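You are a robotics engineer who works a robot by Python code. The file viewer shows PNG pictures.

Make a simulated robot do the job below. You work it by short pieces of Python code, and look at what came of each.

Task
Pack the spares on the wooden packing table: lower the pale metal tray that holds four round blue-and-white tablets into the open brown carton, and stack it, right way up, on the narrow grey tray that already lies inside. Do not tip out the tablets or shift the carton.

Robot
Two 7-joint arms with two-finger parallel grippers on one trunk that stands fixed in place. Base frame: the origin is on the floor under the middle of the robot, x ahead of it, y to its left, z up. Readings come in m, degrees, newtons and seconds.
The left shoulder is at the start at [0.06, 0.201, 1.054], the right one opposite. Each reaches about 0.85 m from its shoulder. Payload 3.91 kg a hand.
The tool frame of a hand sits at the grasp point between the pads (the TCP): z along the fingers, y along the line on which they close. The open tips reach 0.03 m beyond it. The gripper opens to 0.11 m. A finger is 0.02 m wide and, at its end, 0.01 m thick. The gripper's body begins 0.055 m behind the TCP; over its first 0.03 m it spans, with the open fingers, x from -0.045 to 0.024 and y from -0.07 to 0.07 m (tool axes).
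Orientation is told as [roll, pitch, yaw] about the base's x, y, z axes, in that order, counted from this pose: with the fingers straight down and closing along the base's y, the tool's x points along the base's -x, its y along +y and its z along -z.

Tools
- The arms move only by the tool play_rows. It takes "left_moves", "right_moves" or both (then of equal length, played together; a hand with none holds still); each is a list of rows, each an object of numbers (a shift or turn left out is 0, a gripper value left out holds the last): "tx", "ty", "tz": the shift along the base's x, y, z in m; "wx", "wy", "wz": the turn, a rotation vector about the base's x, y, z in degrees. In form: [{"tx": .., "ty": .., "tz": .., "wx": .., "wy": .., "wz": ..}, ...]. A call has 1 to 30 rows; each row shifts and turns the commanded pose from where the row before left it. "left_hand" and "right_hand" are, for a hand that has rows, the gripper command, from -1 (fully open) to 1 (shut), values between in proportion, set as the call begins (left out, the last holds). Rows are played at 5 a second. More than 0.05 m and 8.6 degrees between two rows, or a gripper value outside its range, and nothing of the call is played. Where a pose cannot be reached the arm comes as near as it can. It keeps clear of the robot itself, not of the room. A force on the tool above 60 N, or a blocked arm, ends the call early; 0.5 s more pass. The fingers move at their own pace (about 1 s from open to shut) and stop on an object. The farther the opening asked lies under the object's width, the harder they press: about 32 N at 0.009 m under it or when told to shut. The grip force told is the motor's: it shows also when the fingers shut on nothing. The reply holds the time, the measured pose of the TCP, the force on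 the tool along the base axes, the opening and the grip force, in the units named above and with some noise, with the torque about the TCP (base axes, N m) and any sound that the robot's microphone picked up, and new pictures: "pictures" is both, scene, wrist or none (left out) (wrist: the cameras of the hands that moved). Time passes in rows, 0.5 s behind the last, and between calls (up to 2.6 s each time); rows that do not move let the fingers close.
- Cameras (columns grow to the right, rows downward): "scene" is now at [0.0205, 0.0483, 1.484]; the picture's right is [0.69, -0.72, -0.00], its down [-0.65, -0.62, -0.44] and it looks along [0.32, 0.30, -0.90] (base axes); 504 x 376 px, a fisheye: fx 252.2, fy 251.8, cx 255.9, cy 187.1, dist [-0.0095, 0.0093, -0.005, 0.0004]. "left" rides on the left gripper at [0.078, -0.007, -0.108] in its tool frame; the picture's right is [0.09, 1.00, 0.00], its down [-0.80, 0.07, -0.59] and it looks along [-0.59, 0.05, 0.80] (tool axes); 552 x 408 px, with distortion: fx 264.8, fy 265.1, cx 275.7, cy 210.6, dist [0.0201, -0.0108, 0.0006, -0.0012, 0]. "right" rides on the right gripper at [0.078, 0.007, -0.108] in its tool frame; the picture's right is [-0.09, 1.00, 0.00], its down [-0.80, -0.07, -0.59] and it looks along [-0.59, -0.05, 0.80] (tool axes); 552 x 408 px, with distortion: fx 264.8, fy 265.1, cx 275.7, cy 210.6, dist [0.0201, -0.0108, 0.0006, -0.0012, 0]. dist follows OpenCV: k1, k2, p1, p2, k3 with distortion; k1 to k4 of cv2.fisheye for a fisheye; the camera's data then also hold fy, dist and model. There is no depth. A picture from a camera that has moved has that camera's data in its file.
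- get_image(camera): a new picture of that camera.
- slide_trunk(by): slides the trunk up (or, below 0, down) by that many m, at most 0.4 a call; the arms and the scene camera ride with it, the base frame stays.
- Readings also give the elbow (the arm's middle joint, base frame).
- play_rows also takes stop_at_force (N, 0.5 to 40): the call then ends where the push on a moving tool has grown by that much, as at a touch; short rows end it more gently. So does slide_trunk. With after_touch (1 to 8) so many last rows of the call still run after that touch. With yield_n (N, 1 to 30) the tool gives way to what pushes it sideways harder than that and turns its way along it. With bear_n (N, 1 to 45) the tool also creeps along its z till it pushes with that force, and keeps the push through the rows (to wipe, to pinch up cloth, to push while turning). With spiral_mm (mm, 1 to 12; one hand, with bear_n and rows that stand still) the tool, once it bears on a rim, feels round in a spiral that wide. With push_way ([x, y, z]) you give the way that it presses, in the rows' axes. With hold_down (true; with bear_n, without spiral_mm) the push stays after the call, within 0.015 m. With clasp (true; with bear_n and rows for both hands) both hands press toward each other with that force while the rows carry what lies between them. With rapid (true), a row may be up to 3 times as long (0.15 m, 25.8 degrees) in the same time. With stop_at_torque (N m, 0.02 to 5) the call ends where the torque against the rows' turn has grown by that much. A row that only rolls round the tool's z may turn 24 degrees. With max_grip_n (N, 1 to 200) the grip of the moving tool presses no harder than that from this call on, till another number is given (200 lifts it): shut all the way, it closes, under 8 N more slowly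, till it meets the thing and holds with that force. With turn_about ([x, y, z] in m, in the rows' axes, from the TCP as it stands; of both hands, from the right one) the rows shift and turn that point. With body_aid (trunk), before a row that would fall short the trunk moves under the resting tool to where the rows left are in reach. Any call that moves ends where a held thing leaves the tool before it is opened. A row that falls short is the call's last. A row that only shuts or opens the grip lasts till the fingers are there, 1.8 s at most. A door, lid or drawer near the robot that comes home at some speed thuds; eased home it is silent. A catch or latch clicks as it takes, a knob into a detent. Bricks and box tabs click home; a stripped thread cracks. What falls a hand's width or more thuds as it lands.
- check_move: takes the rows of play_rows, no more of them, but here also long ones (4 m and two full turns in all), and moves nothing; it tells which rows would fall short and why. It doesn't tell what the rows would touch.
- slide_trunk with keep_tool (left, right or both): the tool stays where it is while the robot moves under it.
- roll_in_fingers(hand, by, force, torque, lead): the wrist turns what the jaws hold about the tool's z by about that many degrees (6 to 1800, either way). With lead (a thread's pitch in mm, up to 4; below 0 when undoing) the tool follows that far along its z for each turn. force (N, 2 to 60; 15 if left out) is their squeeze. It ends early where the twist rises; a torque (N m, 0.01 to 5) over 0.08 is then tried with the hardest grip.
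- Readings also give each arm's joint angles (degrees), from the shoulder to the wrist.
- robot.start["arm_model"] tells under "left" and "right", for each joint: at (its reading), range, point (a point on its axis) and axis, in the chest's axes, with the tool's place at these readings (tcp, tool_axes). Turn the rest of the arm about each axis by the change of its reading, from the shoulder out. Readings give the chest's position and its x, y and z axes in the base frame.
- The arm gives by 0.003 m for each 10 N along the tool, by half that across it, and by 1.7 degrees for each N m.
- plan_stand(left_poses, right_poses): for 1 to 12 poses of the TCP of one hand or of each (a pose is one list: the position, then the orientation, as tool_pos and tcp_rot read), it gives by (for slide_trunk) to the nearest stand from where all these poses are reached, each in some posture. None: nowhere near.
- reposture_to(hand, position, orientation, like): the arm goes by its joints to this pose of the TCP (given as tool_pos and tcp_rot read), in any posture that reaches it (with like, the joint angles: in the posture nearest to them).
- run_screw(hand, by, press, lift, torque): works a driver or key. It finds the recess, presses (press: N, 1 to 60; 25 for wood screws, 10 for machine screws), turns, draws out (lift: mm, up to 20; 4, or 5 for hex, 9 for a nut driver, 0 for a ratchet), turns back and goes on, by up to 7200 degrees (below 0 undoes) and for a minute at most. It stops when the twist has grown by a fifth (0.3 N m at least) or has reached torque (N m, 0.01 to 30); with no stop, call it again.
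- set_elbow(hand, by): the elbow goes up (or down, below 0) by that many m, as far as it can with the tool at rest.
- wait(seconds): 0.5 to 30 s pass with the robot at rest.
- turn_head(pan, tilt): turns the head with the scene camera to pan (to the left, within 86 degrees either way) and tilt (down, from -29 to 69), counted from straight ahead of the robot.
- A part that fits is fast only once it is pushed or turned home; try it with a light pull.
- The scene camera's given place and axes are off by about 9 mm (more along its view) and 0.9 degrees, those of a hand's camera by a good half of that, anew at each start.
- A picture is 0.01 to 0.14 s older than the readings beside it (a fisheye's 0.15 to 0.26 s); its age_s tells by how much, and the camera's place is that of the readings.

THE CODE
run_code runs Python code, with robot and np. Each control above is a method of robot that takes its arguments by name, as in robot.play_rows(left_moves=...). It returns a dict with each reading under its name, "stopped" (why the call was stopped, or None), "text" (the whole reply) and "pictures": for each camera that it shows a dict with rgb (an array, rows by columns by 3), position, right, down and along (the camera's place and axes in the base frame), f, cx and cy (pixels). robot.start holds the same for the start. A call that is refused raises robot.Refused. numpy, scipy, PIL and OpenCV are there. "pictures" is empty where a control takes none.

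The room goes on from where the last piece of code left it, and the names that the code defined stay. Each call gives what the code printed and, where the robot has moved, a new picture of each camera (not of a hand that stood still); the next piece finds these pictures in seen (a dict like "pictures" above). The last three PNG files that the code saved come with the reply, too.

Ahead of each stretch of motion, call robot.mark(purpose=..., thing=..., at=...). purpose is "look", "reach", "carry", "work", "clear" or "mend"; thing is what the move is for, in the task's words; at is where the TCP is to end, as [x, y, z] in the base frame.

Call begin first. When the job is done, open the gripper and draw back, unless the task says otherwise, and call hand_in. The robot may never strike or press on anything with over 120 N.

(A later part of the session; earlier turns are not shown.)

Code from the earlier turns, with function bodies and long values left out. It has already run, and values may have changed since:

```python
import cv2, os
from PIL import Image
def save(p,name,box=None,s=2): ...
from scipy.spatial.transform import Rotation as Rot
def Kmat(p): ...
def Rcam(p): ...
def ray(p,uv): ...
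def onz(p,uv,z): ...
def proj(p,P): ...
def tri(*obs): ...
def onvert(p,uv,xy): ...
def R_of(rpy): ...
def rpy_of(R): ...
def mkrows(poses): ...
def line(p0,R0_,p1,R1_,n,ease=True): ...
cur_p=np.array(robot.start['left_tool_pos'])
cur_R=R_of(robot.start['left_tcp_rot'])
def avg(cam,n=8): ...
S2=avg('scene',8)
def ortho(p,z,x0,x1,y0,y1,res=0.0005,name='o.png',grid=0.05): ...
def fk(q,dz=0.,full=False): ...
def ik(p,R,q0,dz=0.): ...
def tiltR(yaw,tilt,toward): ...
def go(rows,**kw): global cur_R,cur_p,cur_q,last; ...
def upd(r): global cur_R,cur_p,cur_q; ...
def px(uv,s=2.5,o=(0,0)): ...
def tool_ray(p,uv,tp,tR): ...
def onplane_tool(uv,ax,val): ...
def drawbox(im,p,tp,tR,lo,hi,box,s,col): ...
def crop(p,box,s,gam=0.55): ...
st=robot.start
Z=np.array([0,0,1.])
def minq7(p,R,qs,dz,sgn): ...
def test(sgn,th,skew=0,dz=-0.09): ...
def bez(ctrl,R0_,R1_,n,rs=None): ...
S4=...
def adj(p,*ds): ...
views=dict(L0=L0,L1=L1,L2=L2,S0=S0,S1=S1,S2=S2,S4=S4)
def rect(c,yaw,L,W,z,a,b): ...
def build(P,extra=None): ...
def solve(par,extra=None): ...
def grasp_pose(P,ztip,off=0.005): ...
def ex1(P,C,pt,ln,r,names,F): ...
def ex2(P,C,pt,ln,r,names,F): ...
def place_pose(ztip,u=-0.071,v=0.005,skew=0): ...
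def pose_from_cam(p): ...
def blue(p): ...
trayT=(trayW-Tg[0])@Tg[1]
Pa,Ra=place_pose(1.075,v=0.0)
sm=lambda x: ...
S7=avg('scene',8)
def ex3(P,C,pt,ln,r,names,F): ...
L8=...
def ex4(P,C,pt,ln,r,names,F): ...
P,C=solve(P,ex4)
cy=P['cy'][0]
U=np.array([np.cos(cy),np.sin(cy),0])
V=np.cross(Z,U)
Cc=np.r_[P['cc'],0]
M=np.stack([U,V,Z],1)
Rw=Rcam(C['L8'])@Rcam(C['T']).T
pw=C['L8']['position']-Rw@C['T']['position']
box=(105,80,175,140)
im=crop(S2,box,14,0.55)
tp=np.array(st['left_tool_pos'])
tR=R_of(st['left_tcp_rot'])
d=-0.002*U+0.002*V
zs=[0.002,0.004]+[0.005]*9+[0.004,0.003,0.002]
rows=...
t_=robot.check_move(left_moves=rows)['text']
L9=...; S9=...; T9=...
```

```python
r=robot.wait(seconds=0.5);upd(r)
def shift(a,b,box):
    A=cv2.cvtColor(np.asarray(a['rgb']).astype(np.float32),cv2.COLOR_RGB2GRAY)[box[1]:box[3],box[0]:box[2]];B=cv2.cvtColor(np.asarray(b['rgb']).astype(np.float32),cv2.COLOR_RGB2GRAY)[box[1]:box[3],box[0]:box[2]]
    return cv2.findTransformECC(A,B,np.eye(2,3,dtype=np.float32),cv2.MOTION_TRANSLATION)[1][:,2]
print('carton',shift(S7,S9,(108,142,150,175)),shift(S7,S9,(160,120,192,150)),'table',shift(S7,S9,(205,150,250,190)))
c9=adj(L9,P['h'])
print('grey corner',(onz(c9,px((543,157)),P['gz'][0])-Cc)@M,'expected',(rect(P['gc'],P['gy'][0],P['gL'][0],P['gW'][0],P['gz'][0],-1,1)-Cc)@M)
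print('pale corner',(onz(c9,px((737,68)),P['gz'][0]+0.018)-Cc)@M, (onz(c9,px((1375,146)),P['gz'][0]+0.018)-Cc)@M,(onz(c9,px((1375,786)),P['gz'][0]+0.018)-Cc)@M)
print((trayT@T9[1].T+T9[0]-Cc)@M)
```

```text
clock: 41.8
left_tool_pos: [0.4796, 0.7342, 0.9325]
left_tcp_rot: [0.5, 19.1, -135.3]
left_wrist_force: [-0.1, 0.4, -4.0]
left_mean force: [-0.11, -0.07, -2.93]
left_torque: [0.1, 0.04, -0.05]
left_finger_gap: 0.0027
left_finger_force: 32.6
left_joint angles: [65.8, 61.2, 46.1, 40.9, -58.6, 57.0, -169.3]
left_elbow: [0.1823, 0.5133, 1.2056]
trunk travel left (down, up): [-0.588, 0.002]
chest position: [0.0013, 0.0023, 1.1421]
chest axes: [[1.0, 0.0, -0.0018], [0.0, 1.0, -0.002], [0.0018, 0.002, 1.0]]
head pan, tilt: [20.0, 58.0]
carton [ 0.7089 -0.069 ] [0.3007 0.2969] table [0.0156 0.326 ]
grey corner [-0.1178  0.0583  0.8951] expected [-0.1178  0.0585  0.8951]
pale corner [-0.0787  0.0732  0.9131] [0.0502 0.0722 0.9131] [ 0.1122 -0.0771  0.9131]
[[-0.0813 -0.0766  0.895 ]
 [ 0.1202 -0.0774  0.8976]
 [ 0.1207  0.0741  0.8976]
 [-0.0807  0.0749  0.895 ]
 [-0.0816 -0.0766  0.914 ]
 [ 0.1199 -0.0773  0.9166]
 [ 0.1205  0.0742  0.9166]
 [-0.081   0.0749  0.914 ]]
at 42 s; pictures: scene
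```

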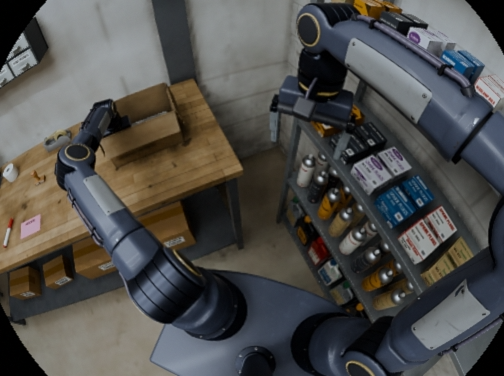

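```python
Rl=Rot.from_rotvec(V*np.radians(2.2)).as_matrix()
tip=T9[0]+T9[1][:,2]*.03;piv=tip+0.078*Z
p1=piv+Rl@(T9[0]-piv)-0.001*U-0.0012*Z
rows=mkrows(line(T9[0],T9[1],p1,Rl@T9[1],5))+[dict(tz=0)]*2
t_=robot.check_move(left_moves=rows)['text'];print(t_)
if t_.startswith('every'):
    robot.mark(purpose="carry",thing="pale metal tray with four tablets",at=p1.tolist())
    go(rows,stop_at_force=7)
    L10=avg('left',10);T10=pose_from_cam(L10);print(T10[0],rpy_of(T10[1]));print(blue(L10))
    print('tip',(T10[0]+T10[1][:,2]*.03-Cc)@M)
    Image.fromarray(crop(L10,(0,0,552,408),2.5,0.7)).save('a.png')
```

```text
every row is in reach
clock: 43.4
left_tool_pos: [0.4766, 0.7367, 0.934]
left_tcp_rot: [-1.1, 19.2, -135.4]
left_wrist_force: [0.4, -0.7, -1.8]
left_mean force: [0.83, -0.36, -0.8]
left_torque: [-0.3, -0.2, 0.03]
left_finger_gap: 0.0027
left_finger_force: 31.7
left_joint angles: [65.5, 60.9, 45.0, 41.3, -59.4, 56.8, -168.4]
left_elbow: [0.1834, 0.5103, 1.2022]
left joints allow a turn about the tool's z of: [0.0, -360.0]
trunk travel left (down, up): [-0.588, 0.002]
chest position: [0.0013, 0.0021, 1.142]
chest axes: [[1.0, 0.0, -0.0017], [0.0, 1.0, -0.0019], [0.0017, 0.0019, 1.0]]
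head pan, tilt: [20.0, 58.0]
[0.4764 0.7369 0.9328] [  -1.0911   19.1308 -135.3596]
[([390.9, 124.5], 1297), ([547.3, 145.2], 244), ([514.5, 261.5], 815)]
tip [-0.083   0.004   0.9045]
at 43 s; pictures: scene, a.png
```

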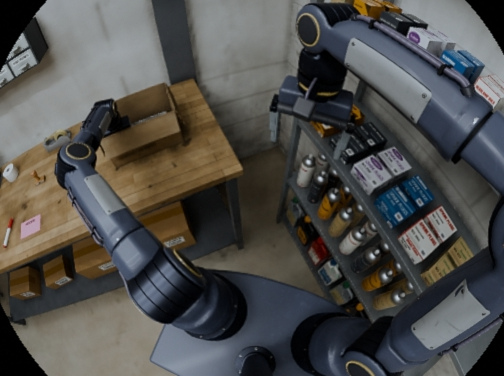

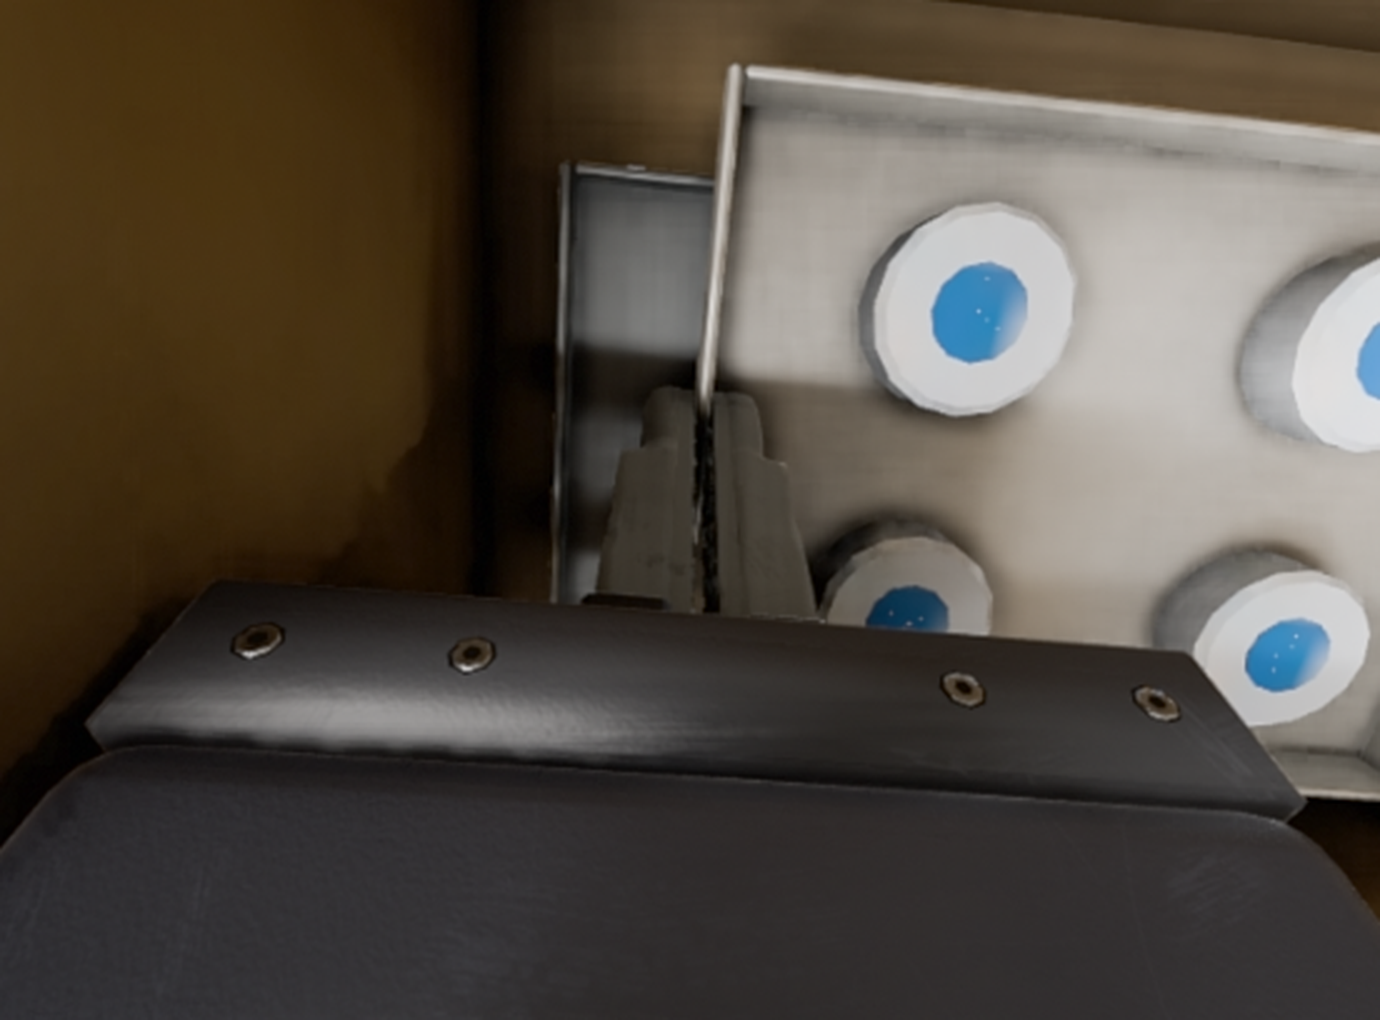

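```python
p0,R0_=T10
Pe=Cc-0.02*U-0.075*V+1.165*Z
Re=tiltR(np.degrees(cy)-90+8,19,np.degrees(cy)+98)
path=bez([p0,p0+0.10*Z+0.008*U,p0+0.2*Z+0.03*U,Pe],R0_,Re,16,rs=lambda a:float(np.clip((a-0.3)/0.7,0,1)))
print(np.array([(p+R[:,2]*.03-Cc)@M for p,R in path]))
rows=mkrows(path);t_=robot.check_move(left_moves=rows)['text'];print(t_)
if t_.startswith('every'):
    robot.mark(purpose="clear",thing="pale metal tray with four tablets",at=Pe.tolist())
    r=go([dict(tz=0)]*2,left_hand=0.66)
    if r['left_finger_gap']>0.014 and not r['stopped']:
        go(rows)
    L11=avg('left',8);S11=avg('scene',8)
    Image.fromarray(crop(L11,(0,0,552,408),2.5,0.7)).save('a.png')
    Image.fromarray(crop(S11,(70,50,200,180),8,0.6)).save('b.png')
```

```text
[[-0.083   0.004   0.9045]
 [-0.0828  0.004   0.907 ]
 [-0.0821  0.004   0.9145]
 [-0.081   0.0039  0.9266]
 [-0.0792  0.0038  0.943 ]
 [-0.0767  0.0034  0.9629]
 [-0.0733  0.0025  0.9854]
 [-0.0691  0.0007  1.0098]
 [-0.0639 -0.0026  1.0348]
 [-0.0577 -0.0079  1.0592]
 [-0.0508 -0.0155  1.0817]
 [-0.0434 -0.0253  1.1009]
 [-0.0362 -0.0367  1.1157]
 [-0.03   -0.0478  1.126 ]
 [-0.0253 -0.0571  1.1323]
 [-0.0223 -0.0632  1.1356]
 [-0.0214 -0.0653  1.1366]]
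every row is in reach
clock: 44.4
left_tool_pos: [0.4769, 0.7372, 0.9341]
left_tcp_rot: [-2.4, 19.1, -135.9]
left_wrist_force: [0.0, 1.0, 0.5]
left_mean force: [-0.33, 0.51, 0.9]
left_torque: [0.03, 0.0, -0.01]
left_finger_gap: 0.0186
left_finger_force: 0.1
left_joint angles: [64.8, 60.9, 44.2, 40.9, -60.2, 57.1, -168.0]
left_elbow: [0.1863, 0.5081, 1.2058]
left joints allow a turn about the tool's z of: [0.0, -360.0]
trunk travel left (down, up): [-0.588, 0.002]
chest position: [0.0011, 0.002, 1.1421]
chest axes: [[1.0, 0.0001, -0.0015], [-0.0001, 1.0, -0.0017], [0.0015, 0.0017, 1.0]]
head pan, tilt: [20.0, 58.0]
clock: 48.5
left_tool_pos: [0.4718, 0.6443, 1.1634]
left_tcp_rot: [-1.4, 19.1, -127.7]
left_wrist_force: [0.5, 0.4, 0.0]
left_torque: [-0.03, 0.02, 0.0]
left_finger_gap: 0.0185
left_finger_force: 0.0
left_joint angles: [60.8, 33.8, 46.9, 54.7, -53.0, 75.1, -151.5]
left_elbow: [0.1515, 0.4515, 1.3505]
left joints allow a turn about the tool's z of: [20.0, -340.0]
trunk travel left (down, up): [-0.588, 0.002]
chest position: [0.0019, 0.0027, 1.1427]
chest axes: [[1.0, 0.0, -0.0016], [0.0, 1.0, -0.0016], [0.0016, 0.0016, 1.0]]
head pan, tilt: [20.0, 58.0]
at 49 s; pictures: scene, left, a.png, b.png
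```

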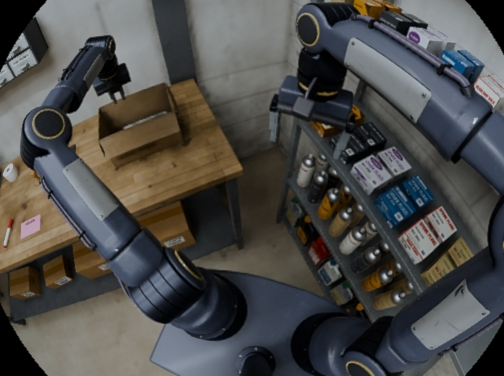

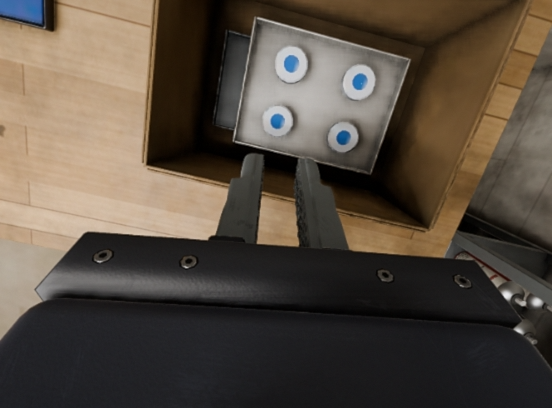

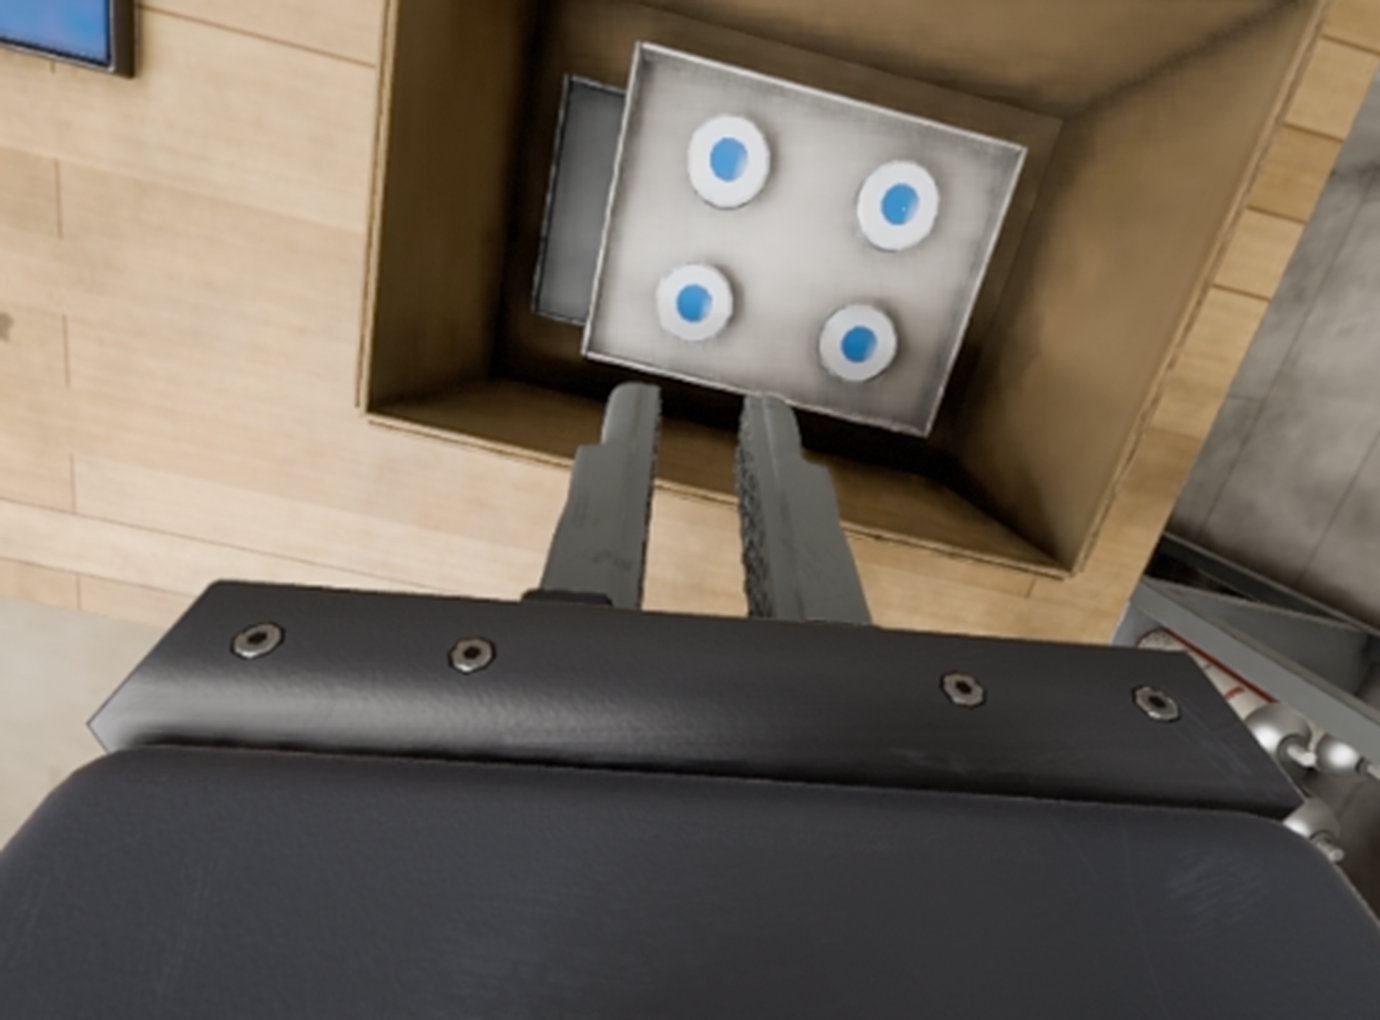

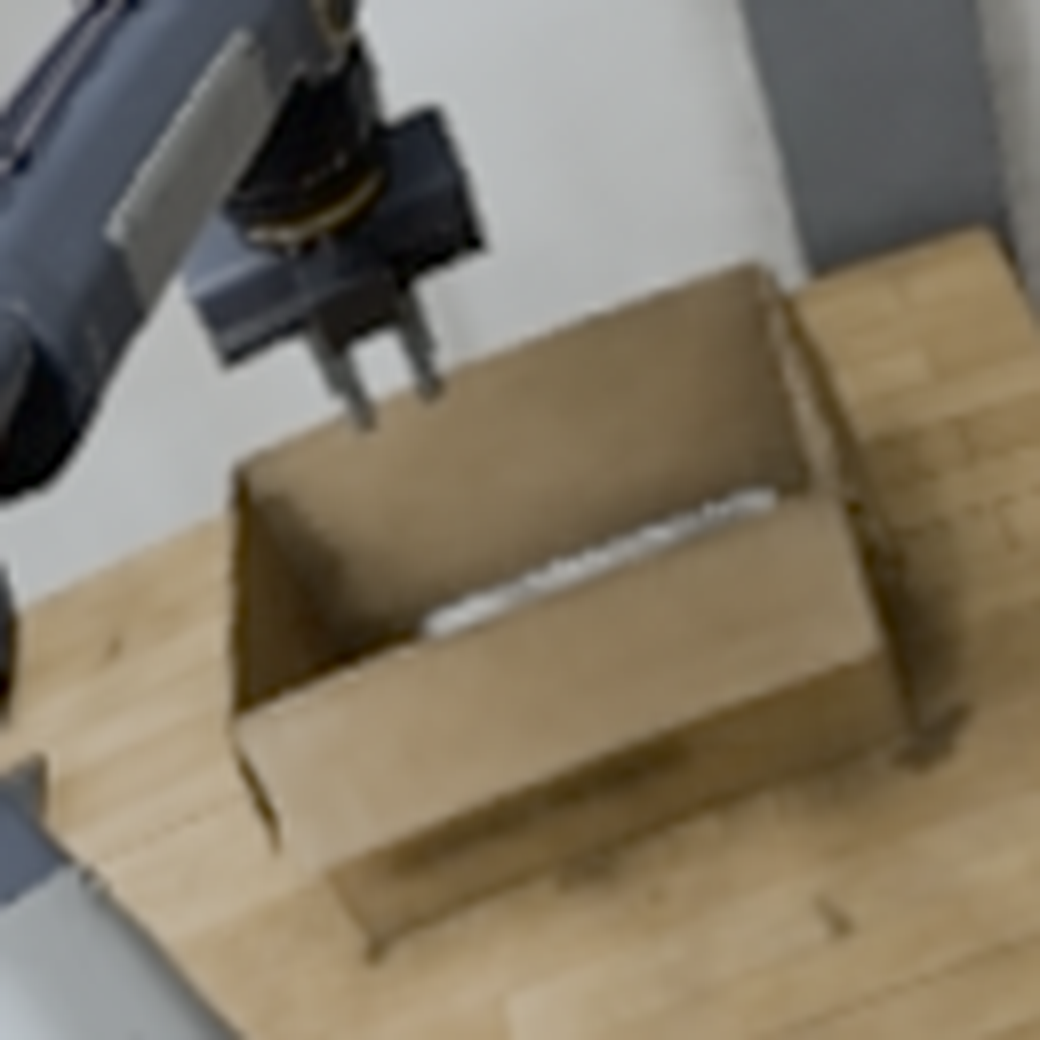

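```python
c=adj(L11,P['h'])
W=np.array([(onz(c,px(uv),0.913)-Cc)@M for uv in [(640,43),(1025,150),(927,434),(584,353)]]);print(W,W.mean(0))
print('grey',[(onz(c,px(uv),P['gz'][0])-Cc)@M for uv in [(566,72),(531,313)]])
print('carton',[(onz(c,px(uv),P['cz'][0])-Cc)@M for uv in [(368,410),(1072,568)]],P['cL']/2,P['cW']/2)
Pf=cur_p-0.10*V
rows=mkrows(line(cur_p,cur_R,Pf,cur_R,6));t_=robot.check_move(left_moves=rows)['text'];print(t_)
if t_.startswith('every'):
    robot.mark(purpose="clear",thing="open brown carton",at=Pf.tolist())
    go(rows,left_hand=-1)
```

```text
[[-0.0804  0.0763  0.913 ]
 [ 0.1167  0.0745  0.913 ]
 [ 0.1159 -0.0718  0.913 ]
 [-0.0817 -0.0715  0.913 ]] [0.0176 0.0019 0.913 ]
grey [array([-0.1172,  0.0611,  0.8951]), array([-0.1171, -0.0582,  0.8951])]
carton [array([-0.1386, -0.0998,  1.038 ]), array([ 0.1421, -0.0998,  1.038 ])] [0.1393] [0.1005]
every row is in reach
clock: 50.0
left_tool_pos: [0.4033, 0.5747, 1.1638]
left_tcp_rot: [-1.4, 19.0, -127.4]
left_wrist_force: [-0.2, 0.5, -0.9]
left_torque: [0.02, 0.0, 0.02]
left_finger_gap: 0.1101
left_finger_force: 0.0
left_joint angles: [76.7, 16.3, 52.5, 82.9, -43.5, 63.7, -145.6]
left_elbow: [0.0841, 0.3997, 1.4195]
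left joints allow a turn about the tool's z of: [30.0, -330.0]
trunk travel left (down, up): [-0.588, 0.002]
chest position: [0.0011, 0.0012, 1.1437]
chest axes: [[1.0, 0.0, -0.0013], [0.0, 1.0, -0.0013], [0.0013, 0.0013, 1.0]]
head pan, tilt: [20.0, 58.0]
at 50 s; pictures: scene, left
```

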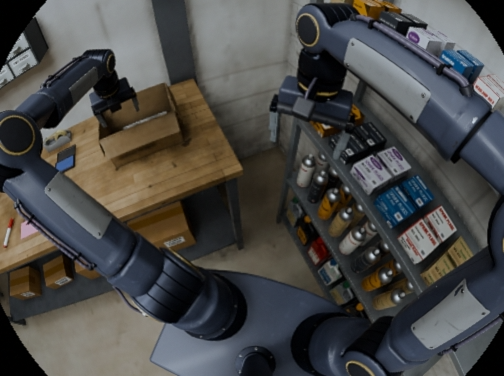

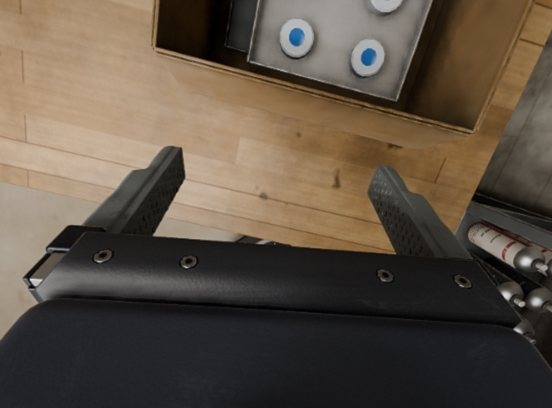

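Request:
hand_in()

```text
Handed in.
```

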